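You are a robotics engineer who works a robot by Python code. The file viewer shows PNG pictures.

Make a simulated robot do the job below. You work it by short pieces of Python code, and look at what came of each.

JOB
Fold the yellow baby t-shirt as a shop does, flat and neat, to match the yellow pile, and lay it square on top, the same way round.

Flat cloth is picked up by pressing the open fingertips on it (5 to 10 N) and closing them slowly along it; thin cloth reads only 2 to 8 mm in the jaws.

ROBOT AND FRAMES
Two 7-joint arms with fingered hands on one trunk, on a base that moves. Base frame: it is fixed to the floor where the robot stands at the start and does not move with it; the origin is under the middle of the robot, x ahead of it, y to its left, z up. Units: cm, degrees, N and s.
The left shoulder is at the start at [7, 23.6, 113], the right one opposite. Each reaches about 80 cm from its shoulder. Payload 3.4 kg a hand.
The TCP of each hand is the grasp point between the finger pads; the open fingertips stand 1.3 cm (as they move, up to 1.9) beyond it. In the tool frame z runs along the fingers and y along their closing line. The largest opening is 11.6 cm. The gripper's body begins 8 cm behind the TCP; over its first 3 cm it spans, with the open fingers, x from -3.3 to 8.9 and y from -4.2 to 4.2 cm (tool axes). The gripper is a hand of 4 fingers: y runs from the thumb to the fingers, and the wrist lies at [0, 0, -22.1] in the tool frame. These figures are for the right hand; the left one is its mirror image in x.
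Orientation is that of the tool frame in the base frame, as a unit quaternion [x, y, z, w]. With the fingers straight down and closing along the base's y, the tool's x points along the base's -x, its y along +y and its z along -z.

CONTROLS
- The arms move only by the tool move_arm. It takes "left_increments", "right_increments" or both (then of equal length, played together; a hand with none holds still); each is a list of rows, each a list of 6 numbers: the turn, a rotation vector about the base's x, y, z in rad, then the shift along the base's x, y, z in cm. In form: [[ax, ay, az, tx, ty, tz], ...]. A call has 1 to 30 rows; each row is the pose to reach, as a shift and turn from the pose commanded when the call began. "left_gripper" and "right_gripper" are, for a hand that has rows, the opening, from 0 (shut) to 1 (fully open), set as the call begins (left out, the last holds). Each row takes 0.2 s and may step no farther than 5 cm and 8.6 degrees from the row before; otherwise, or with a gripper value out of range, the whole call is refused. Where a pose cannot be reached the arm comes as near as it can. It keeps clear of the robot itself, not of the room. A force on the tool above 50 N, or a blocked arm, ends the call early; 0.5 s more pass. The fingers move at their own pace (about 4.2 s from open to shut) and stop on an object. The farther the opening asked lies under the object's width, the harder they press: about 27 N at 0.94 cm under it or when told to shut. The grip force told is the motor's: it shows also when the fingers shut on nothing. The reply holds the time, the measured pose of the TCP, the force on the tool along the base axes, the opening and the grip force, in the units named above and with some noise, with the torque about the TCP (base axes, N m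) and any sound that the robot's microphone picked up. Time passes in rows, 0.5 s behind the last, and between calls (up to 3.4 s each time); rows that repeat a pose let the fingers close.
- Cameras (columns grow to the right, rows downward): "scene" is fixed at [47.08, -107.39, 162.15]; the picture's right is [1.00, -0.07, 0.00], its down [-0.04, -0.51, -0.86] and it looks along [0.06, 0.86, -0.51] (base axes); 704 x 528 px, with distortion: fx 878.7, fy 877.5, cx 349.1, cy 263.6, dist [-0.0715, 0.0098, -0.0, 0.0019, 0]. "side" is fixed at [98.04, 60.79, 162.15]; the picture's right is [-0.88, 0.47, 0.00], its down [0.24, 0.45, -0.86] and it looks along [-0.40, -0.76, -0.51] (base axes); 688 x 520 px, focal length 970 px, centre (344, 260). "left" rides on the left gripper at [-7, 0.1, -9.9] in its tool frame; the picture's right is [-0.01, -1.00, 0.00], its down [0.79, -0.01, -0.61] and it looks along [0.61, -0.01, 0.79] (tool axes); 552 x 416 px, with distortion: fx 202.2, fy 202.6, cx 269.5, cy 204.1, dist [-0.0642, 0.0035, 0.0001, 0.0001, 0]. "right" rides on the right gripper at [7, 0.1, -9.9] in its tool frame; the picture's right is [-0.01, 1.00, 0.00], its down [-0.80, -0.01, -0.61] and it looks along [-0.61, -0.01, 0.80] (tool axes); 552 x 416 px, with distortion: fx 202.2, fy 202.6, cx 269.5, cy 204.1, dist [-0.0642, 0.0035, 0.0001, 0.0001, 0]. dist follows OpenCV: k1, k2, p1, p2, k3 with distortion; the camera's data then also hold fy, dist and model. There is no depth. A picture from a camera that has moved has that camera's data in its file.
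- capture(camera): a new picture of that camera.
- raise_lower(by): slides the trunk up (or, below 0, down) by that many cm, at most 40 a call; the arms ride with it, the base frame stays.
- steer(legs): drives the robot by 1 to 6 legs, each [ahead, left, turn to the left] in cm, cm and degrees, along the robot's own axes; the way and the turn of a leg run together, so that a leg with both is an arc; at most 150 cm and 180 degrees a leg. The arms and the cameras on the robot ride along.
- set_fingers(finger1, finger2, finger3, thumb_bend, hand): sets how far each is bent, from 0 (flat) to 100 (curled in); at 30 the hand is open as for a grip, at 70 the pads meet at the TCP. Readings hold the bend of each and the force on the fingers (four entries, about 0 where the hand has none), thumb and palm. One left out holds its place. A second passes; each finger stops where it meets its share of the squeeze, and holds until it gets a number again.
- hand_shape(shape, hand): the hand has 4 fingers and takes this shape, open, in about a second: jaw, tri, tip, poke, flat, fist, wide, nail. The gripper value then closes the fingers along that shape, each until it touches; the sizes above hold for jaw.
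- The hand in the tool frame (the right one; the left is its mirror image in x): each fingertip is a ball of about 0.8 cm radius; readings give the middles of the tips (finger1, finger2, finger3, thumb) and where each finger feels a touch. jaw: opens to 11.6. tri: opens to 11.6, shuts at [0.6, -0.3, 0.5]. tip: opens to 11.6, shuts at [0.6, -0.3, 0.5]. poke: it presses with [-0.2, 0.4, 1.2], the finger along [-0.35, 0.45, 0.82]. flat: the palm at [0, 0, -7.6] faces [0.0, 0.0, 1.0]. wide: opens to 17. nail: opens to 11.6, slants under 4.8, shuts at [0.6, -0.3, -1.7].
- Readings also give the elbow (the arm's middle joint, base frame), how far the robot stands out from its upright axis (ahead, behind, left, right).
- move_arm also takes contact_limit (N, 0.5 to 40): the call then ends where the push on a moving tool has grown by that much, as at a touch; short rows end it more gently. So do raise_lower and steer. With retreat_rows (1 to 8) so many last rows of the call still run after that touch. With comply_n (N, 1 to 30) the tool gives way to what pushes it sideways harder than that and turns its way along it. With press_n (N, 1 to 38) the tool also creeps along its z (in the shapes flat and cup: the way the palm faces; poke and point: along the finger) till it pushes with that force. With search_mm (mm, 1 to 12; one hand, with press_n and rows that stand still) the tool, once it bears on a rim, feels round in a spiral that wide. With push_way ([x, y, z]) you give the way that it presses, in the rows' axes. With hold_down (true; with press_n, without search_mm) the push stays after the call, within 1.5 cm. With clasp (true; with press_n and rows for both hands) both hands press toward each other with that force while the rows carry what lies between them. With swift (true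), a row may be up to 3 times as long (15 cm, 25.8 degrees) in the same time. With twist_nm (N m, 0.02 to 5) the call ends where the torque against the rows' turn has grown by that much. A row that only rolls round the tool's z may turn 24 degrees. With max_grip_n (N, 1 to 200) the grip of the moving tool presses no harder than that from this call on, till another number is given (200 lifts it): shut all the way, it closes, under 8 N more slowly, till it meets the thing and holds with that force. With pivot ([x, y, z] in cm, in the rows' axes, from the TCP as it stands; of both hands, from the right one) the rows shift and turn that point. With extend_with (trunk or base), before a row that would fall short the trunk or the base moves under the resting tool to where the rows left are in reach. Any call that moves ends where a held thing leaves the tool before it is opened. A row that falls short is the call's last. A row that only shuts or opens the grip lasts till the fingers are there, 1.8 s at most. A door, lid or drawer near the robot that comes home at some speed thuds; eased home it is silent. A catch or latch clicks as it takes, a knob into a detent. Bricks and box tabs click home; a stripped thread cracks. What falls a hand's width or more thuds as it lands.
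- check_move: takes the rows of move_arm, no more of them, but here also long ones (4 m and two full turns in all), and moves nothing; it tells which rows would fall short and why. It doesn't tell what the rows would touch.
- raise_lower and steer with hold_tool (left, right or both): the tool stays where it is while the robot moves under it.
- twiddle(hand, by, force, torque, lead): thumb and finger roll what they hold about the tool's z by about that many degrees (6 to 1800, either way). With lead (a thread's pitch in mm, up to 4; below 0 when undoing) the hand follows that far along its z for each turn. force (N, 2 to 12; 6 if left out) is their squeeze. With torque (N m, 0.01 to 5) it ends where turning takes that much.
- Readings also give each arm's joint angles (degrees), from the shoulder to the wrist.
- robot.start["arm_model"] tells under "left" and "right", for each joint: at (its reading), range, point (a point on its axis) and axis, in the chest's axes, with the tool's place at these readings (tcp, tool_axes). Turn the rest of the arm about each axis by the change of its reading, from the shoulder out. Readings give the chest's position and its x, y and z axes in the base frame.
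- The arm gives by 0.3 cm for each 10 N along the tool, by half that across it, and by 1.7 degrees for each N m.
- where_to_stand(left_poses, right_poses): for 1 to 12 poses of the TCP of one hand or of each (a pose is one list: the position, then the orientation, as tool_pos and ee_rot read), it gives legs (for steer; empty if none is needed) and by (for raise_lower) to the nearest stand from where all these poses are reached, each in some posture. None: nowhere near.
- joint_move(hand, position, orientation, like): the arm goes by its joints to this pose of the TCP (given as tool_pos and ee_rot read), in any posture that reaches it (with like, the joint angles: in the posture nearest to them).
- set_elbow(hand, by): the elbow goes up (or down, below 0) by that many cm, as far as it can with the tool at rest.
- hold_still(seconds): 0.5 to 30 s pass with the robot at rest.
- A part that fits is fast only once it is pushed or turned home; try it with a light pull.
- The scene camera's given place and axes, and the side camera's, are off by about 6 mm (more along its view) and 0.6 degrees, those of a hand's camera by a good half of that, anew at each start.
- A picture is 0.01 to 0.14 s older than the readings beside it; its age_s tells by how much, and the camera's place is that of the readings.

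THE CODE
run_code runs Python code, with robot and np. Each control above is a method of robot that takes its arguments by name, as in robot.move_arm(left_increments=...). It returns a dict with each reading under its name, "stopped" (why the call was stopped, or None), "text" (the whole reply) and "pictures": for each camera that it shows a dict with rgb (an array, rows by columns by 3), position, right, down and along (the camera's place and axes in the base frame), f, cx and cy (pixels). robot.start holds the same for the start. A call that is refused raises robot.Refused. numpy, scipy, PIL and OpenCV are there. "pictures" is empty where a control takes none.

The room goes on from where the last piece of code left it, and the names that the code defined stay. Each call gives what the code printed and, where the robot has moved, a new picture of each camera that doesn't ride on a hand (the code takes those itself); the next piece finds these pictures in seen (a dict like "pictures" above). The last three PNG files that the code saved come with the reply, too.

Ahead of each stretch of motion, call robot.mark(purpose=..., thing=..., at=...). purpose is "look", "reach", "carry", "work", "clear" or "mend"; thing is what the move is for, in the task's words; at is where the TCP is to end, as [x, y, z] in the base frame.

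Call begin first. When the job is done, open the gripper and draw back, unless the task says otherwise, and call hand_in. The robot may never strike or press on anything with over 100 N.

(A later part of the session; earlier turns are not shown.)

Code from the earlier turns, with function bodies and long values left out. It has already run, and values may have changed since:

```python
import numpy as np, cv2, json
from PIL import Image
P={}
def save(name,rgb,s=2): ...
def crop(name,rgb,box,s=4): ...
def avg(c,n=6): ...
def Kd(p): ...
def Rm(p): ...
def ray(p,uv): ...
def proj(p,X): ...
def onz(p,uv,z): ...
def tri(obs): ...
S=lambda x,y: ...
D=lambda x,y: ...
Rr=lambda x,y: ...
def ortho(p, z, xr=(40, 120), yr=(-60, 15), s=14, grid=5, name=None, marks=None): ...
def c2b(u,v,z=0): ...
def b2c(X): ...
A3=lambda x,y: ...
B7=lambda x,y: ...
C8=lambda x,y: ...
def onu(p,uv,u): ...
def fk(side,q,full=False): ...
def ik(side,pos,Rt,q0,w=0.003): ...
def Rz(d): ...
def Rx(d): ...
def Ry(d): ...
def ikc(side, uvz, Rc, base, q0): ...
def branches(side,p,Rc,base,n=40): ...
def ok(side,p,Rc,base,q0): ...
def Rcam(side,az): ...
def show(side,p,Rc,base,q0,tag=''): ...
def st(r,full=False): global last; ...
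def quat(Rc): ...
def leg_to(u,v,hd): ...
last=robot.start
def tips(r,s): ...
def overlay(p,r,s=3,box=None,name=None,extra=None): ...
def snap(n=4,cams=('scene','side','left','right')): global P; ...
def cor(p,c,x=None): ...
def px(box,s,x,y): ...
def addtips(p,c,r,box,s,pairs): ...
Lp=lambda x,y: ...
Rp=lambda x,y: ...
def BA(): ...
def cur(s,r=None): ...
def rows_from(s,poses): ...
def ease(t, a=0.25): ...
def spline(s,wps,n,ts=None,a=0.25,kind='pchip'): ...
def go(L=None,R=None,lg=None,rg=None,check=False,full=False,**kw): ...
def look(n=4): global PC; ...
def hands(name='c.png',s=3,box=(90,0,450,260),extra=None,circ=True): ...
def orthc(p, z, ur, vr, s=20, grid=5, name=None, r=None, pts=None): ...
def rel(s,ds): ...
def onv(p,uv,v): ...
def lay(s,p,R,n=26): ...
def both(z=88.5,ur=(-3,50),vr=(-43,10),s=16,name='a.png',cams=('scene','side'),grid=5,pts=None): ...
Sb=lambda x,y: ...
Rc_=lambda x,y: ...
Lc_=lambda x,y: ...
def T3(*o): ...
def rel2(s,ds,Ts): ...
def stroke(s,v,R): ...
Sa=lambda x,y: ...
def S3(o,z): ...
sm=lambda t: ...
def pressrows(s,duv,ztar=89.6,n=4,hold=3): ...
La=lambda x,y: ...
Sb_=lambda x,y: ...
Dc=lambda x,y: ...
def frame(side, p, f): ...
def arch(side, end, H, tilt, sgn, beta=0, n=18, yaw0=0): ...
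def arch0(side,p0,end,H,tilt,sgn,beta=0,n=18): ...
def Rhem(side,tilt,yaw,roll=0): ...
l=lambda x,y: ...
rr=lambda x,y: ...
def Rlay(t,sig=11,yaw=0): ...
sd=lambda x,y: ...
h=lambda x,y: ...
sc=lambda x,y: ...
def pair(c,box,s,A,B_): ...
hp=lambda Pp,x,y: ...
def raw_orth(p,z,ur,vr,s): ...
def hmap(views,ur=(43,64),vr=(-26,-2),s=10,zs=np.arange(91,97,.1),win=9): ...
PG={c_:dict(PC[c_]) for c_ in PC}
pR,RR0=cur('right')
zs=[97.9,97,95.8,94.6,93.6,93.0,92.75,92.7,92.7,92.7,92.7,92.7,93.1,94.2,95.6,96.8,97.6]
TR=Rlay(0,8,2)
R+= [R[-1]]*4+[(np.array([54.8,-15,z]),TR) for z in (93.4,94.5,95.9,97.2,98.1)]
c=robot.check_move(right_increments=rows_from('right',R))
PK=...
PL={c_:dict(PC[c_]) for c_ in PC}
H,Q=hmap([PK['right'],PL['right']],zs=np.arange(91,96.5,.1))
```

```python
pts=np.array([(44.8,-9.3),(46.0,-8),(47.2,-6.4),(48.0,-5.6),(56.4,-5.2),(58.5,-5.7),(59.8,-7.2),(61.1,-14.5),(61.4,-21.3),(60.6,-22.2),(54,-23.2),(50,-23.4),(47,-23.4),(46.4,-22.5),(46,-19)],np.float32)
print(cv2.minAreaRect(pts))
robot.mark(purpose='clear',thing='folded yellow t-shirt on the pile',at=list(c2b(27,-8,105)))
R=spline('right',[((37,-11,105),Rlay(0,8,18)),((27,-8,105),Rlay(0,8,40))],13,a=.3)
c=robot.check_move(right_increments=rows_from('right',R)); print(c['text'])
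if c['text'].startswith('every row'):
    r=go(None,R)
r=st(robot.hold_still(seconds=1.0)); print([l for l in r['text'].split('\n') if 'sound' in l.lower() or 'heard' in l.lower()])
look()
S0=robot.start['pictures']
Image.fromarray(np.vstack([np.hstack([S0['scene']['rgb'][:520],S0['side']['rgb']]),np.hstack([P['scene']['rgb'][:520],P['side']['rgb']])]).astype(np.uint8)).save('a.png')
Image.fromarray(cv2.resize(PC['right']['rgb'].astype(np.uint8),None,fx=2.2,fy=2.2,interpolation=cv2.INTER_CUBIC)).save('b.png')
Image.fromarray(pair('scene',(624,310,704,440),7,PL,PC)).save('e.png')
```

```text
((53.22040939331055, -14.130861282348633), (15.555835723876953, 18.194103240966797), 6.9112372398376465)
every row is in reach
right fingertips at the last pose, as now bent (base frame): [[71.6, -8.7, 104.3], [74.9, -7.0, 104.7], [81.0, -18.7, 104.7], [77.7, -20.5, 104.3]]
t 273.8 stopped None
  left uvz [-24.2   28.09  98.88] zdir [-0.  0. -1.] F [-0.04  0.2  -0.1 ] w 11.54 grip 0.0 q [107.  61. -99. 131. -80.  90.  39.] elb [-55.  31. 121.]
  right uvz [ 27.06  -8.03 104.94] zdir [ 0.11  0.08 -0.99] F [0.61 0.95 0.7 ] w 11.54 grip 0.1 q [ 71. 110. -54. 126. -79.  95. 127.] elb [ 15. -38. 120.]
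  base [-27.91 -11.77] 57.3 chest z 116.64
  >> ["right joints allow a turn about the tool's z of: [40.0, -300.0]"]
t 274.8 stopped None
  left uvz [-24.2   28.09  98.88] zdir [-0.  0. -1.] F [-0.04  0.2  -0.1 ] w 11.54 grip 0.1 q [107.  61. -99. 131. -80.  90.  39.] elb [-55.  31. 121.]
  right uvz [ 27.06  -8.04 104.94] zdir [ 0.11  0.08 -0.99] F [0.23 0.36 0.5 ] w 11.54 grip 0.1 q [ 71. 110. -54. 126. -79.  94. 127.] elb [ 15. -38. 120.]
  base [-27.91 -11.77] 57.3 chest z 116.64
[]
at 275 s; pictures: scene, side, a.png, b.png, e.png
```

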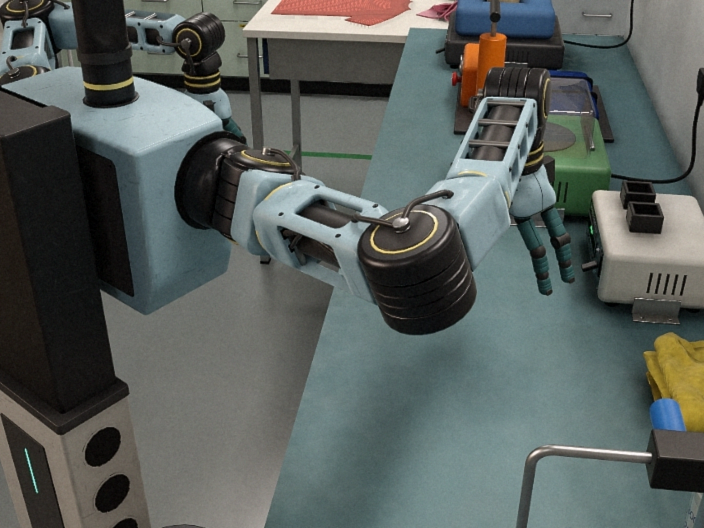

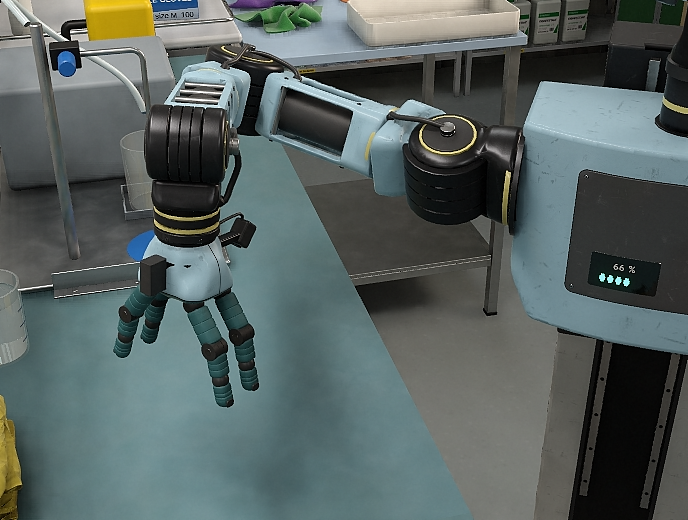

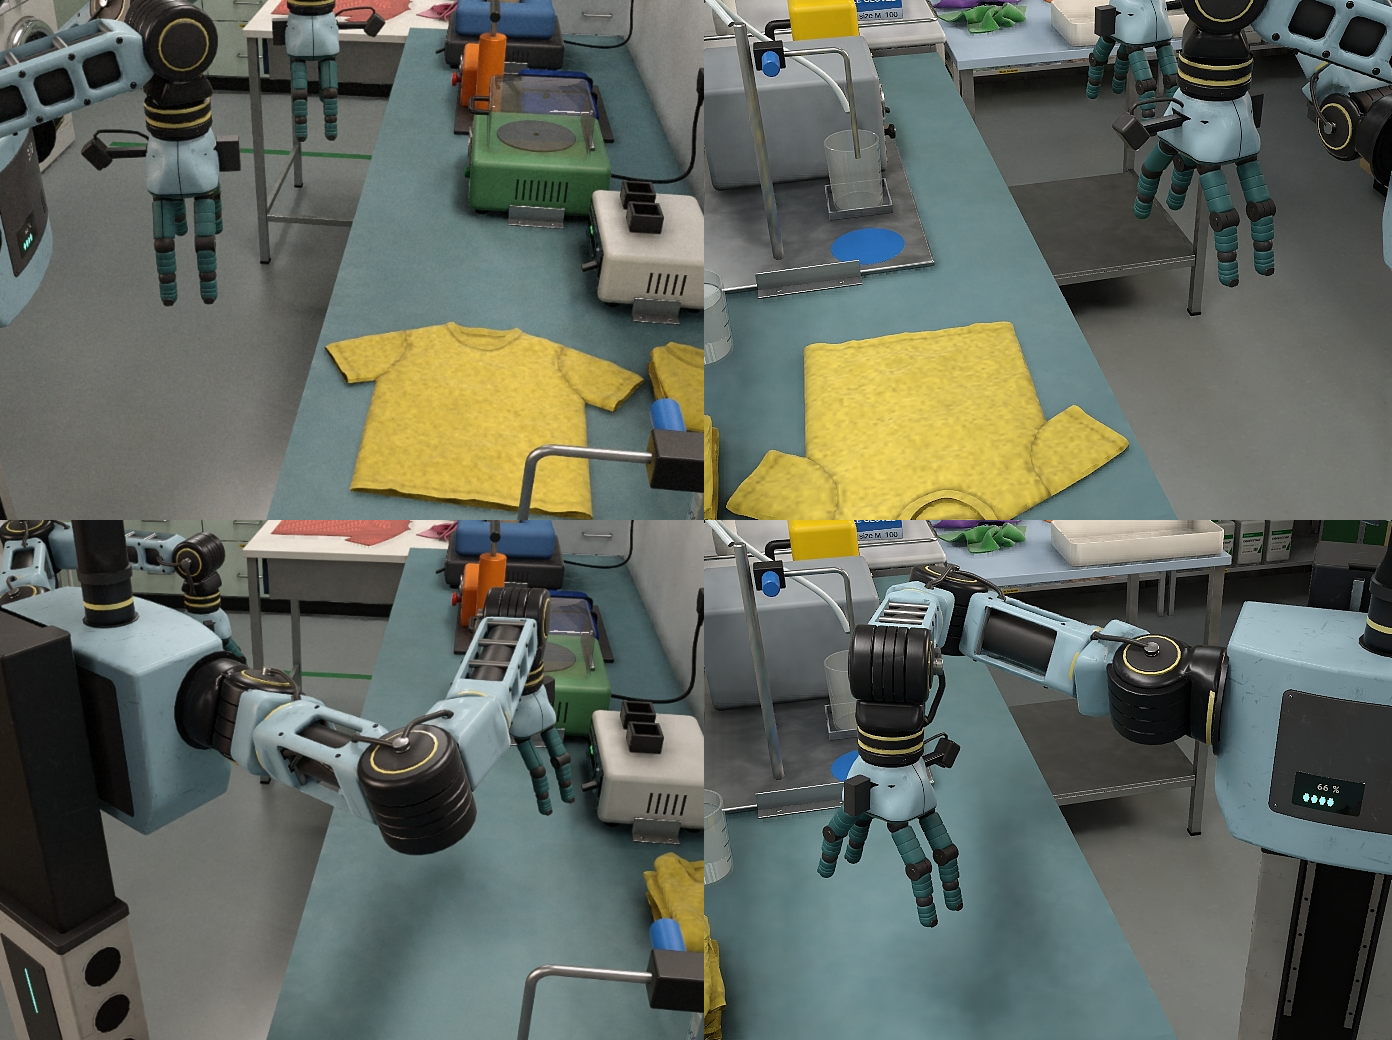

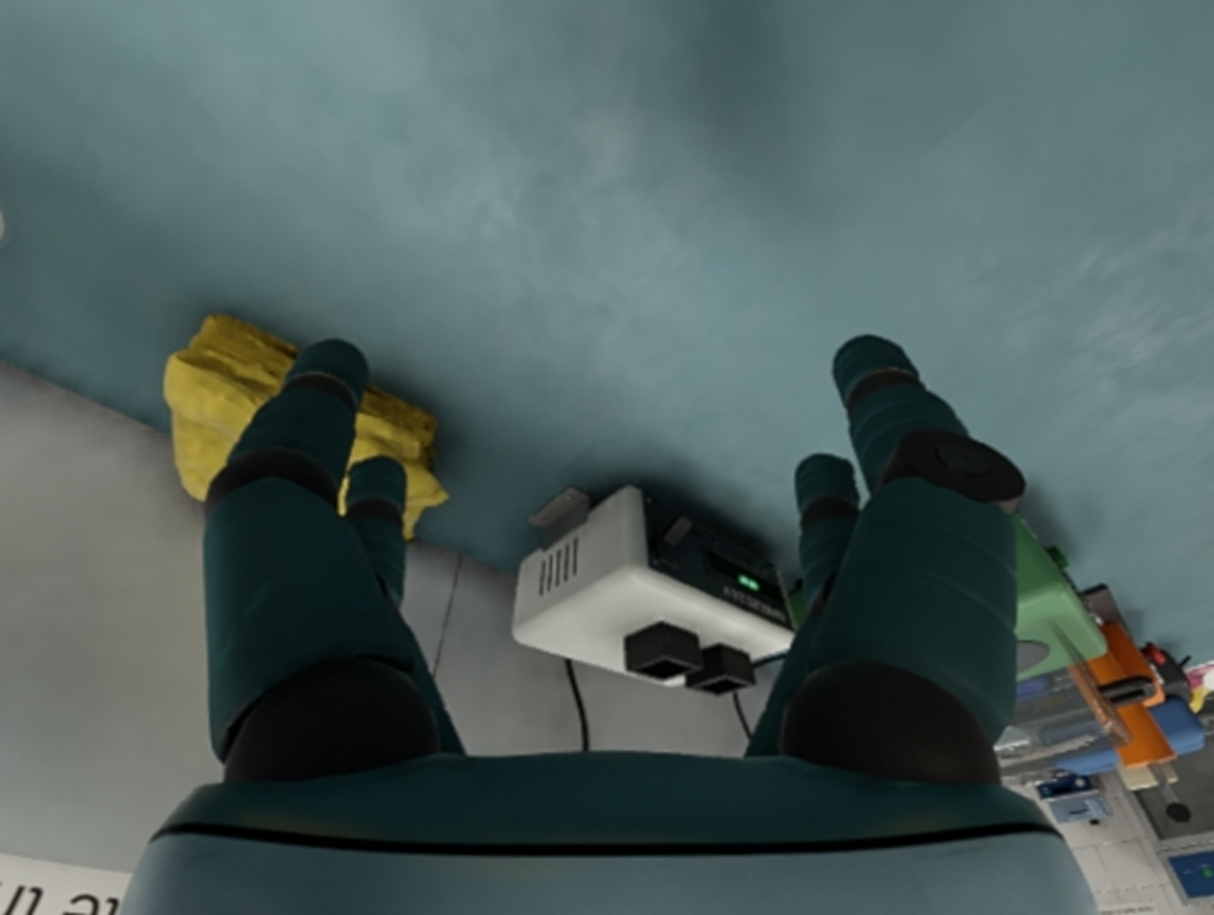

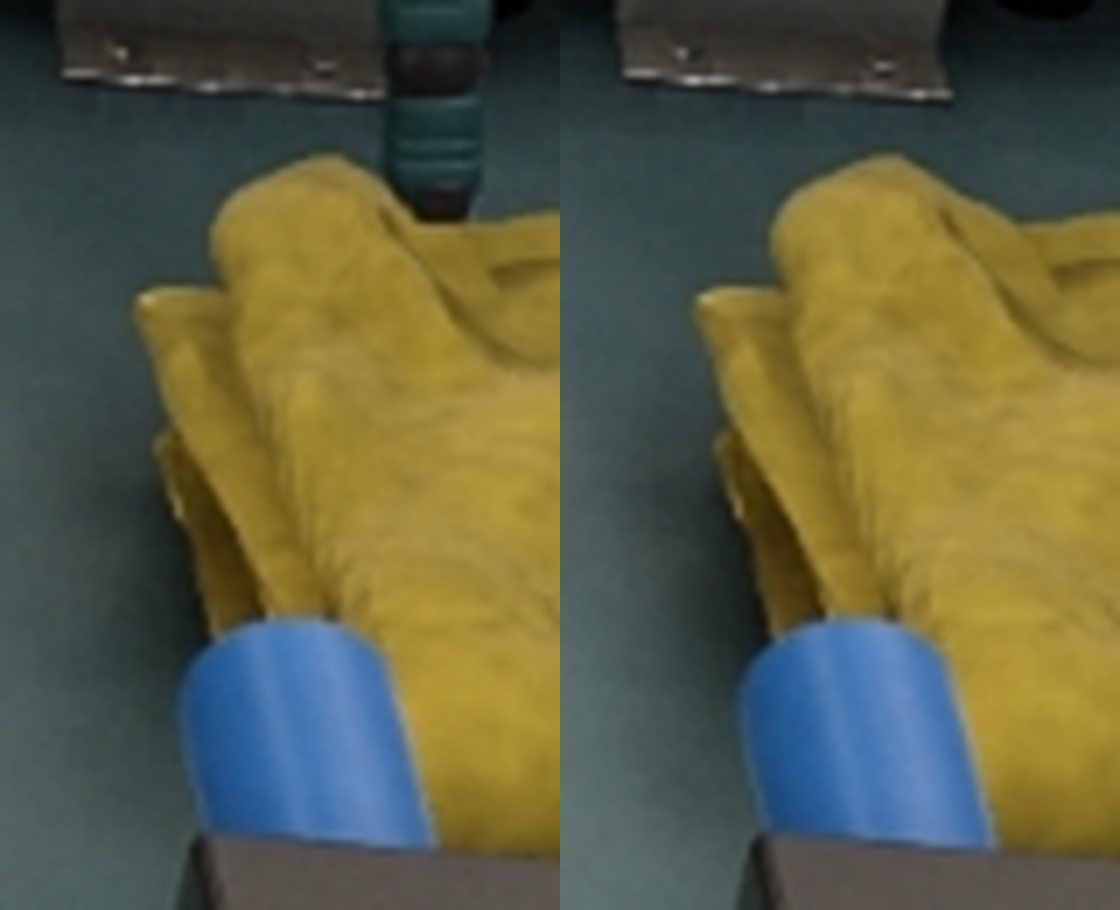

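Request:
hand_in()

```text
Handed in.
```

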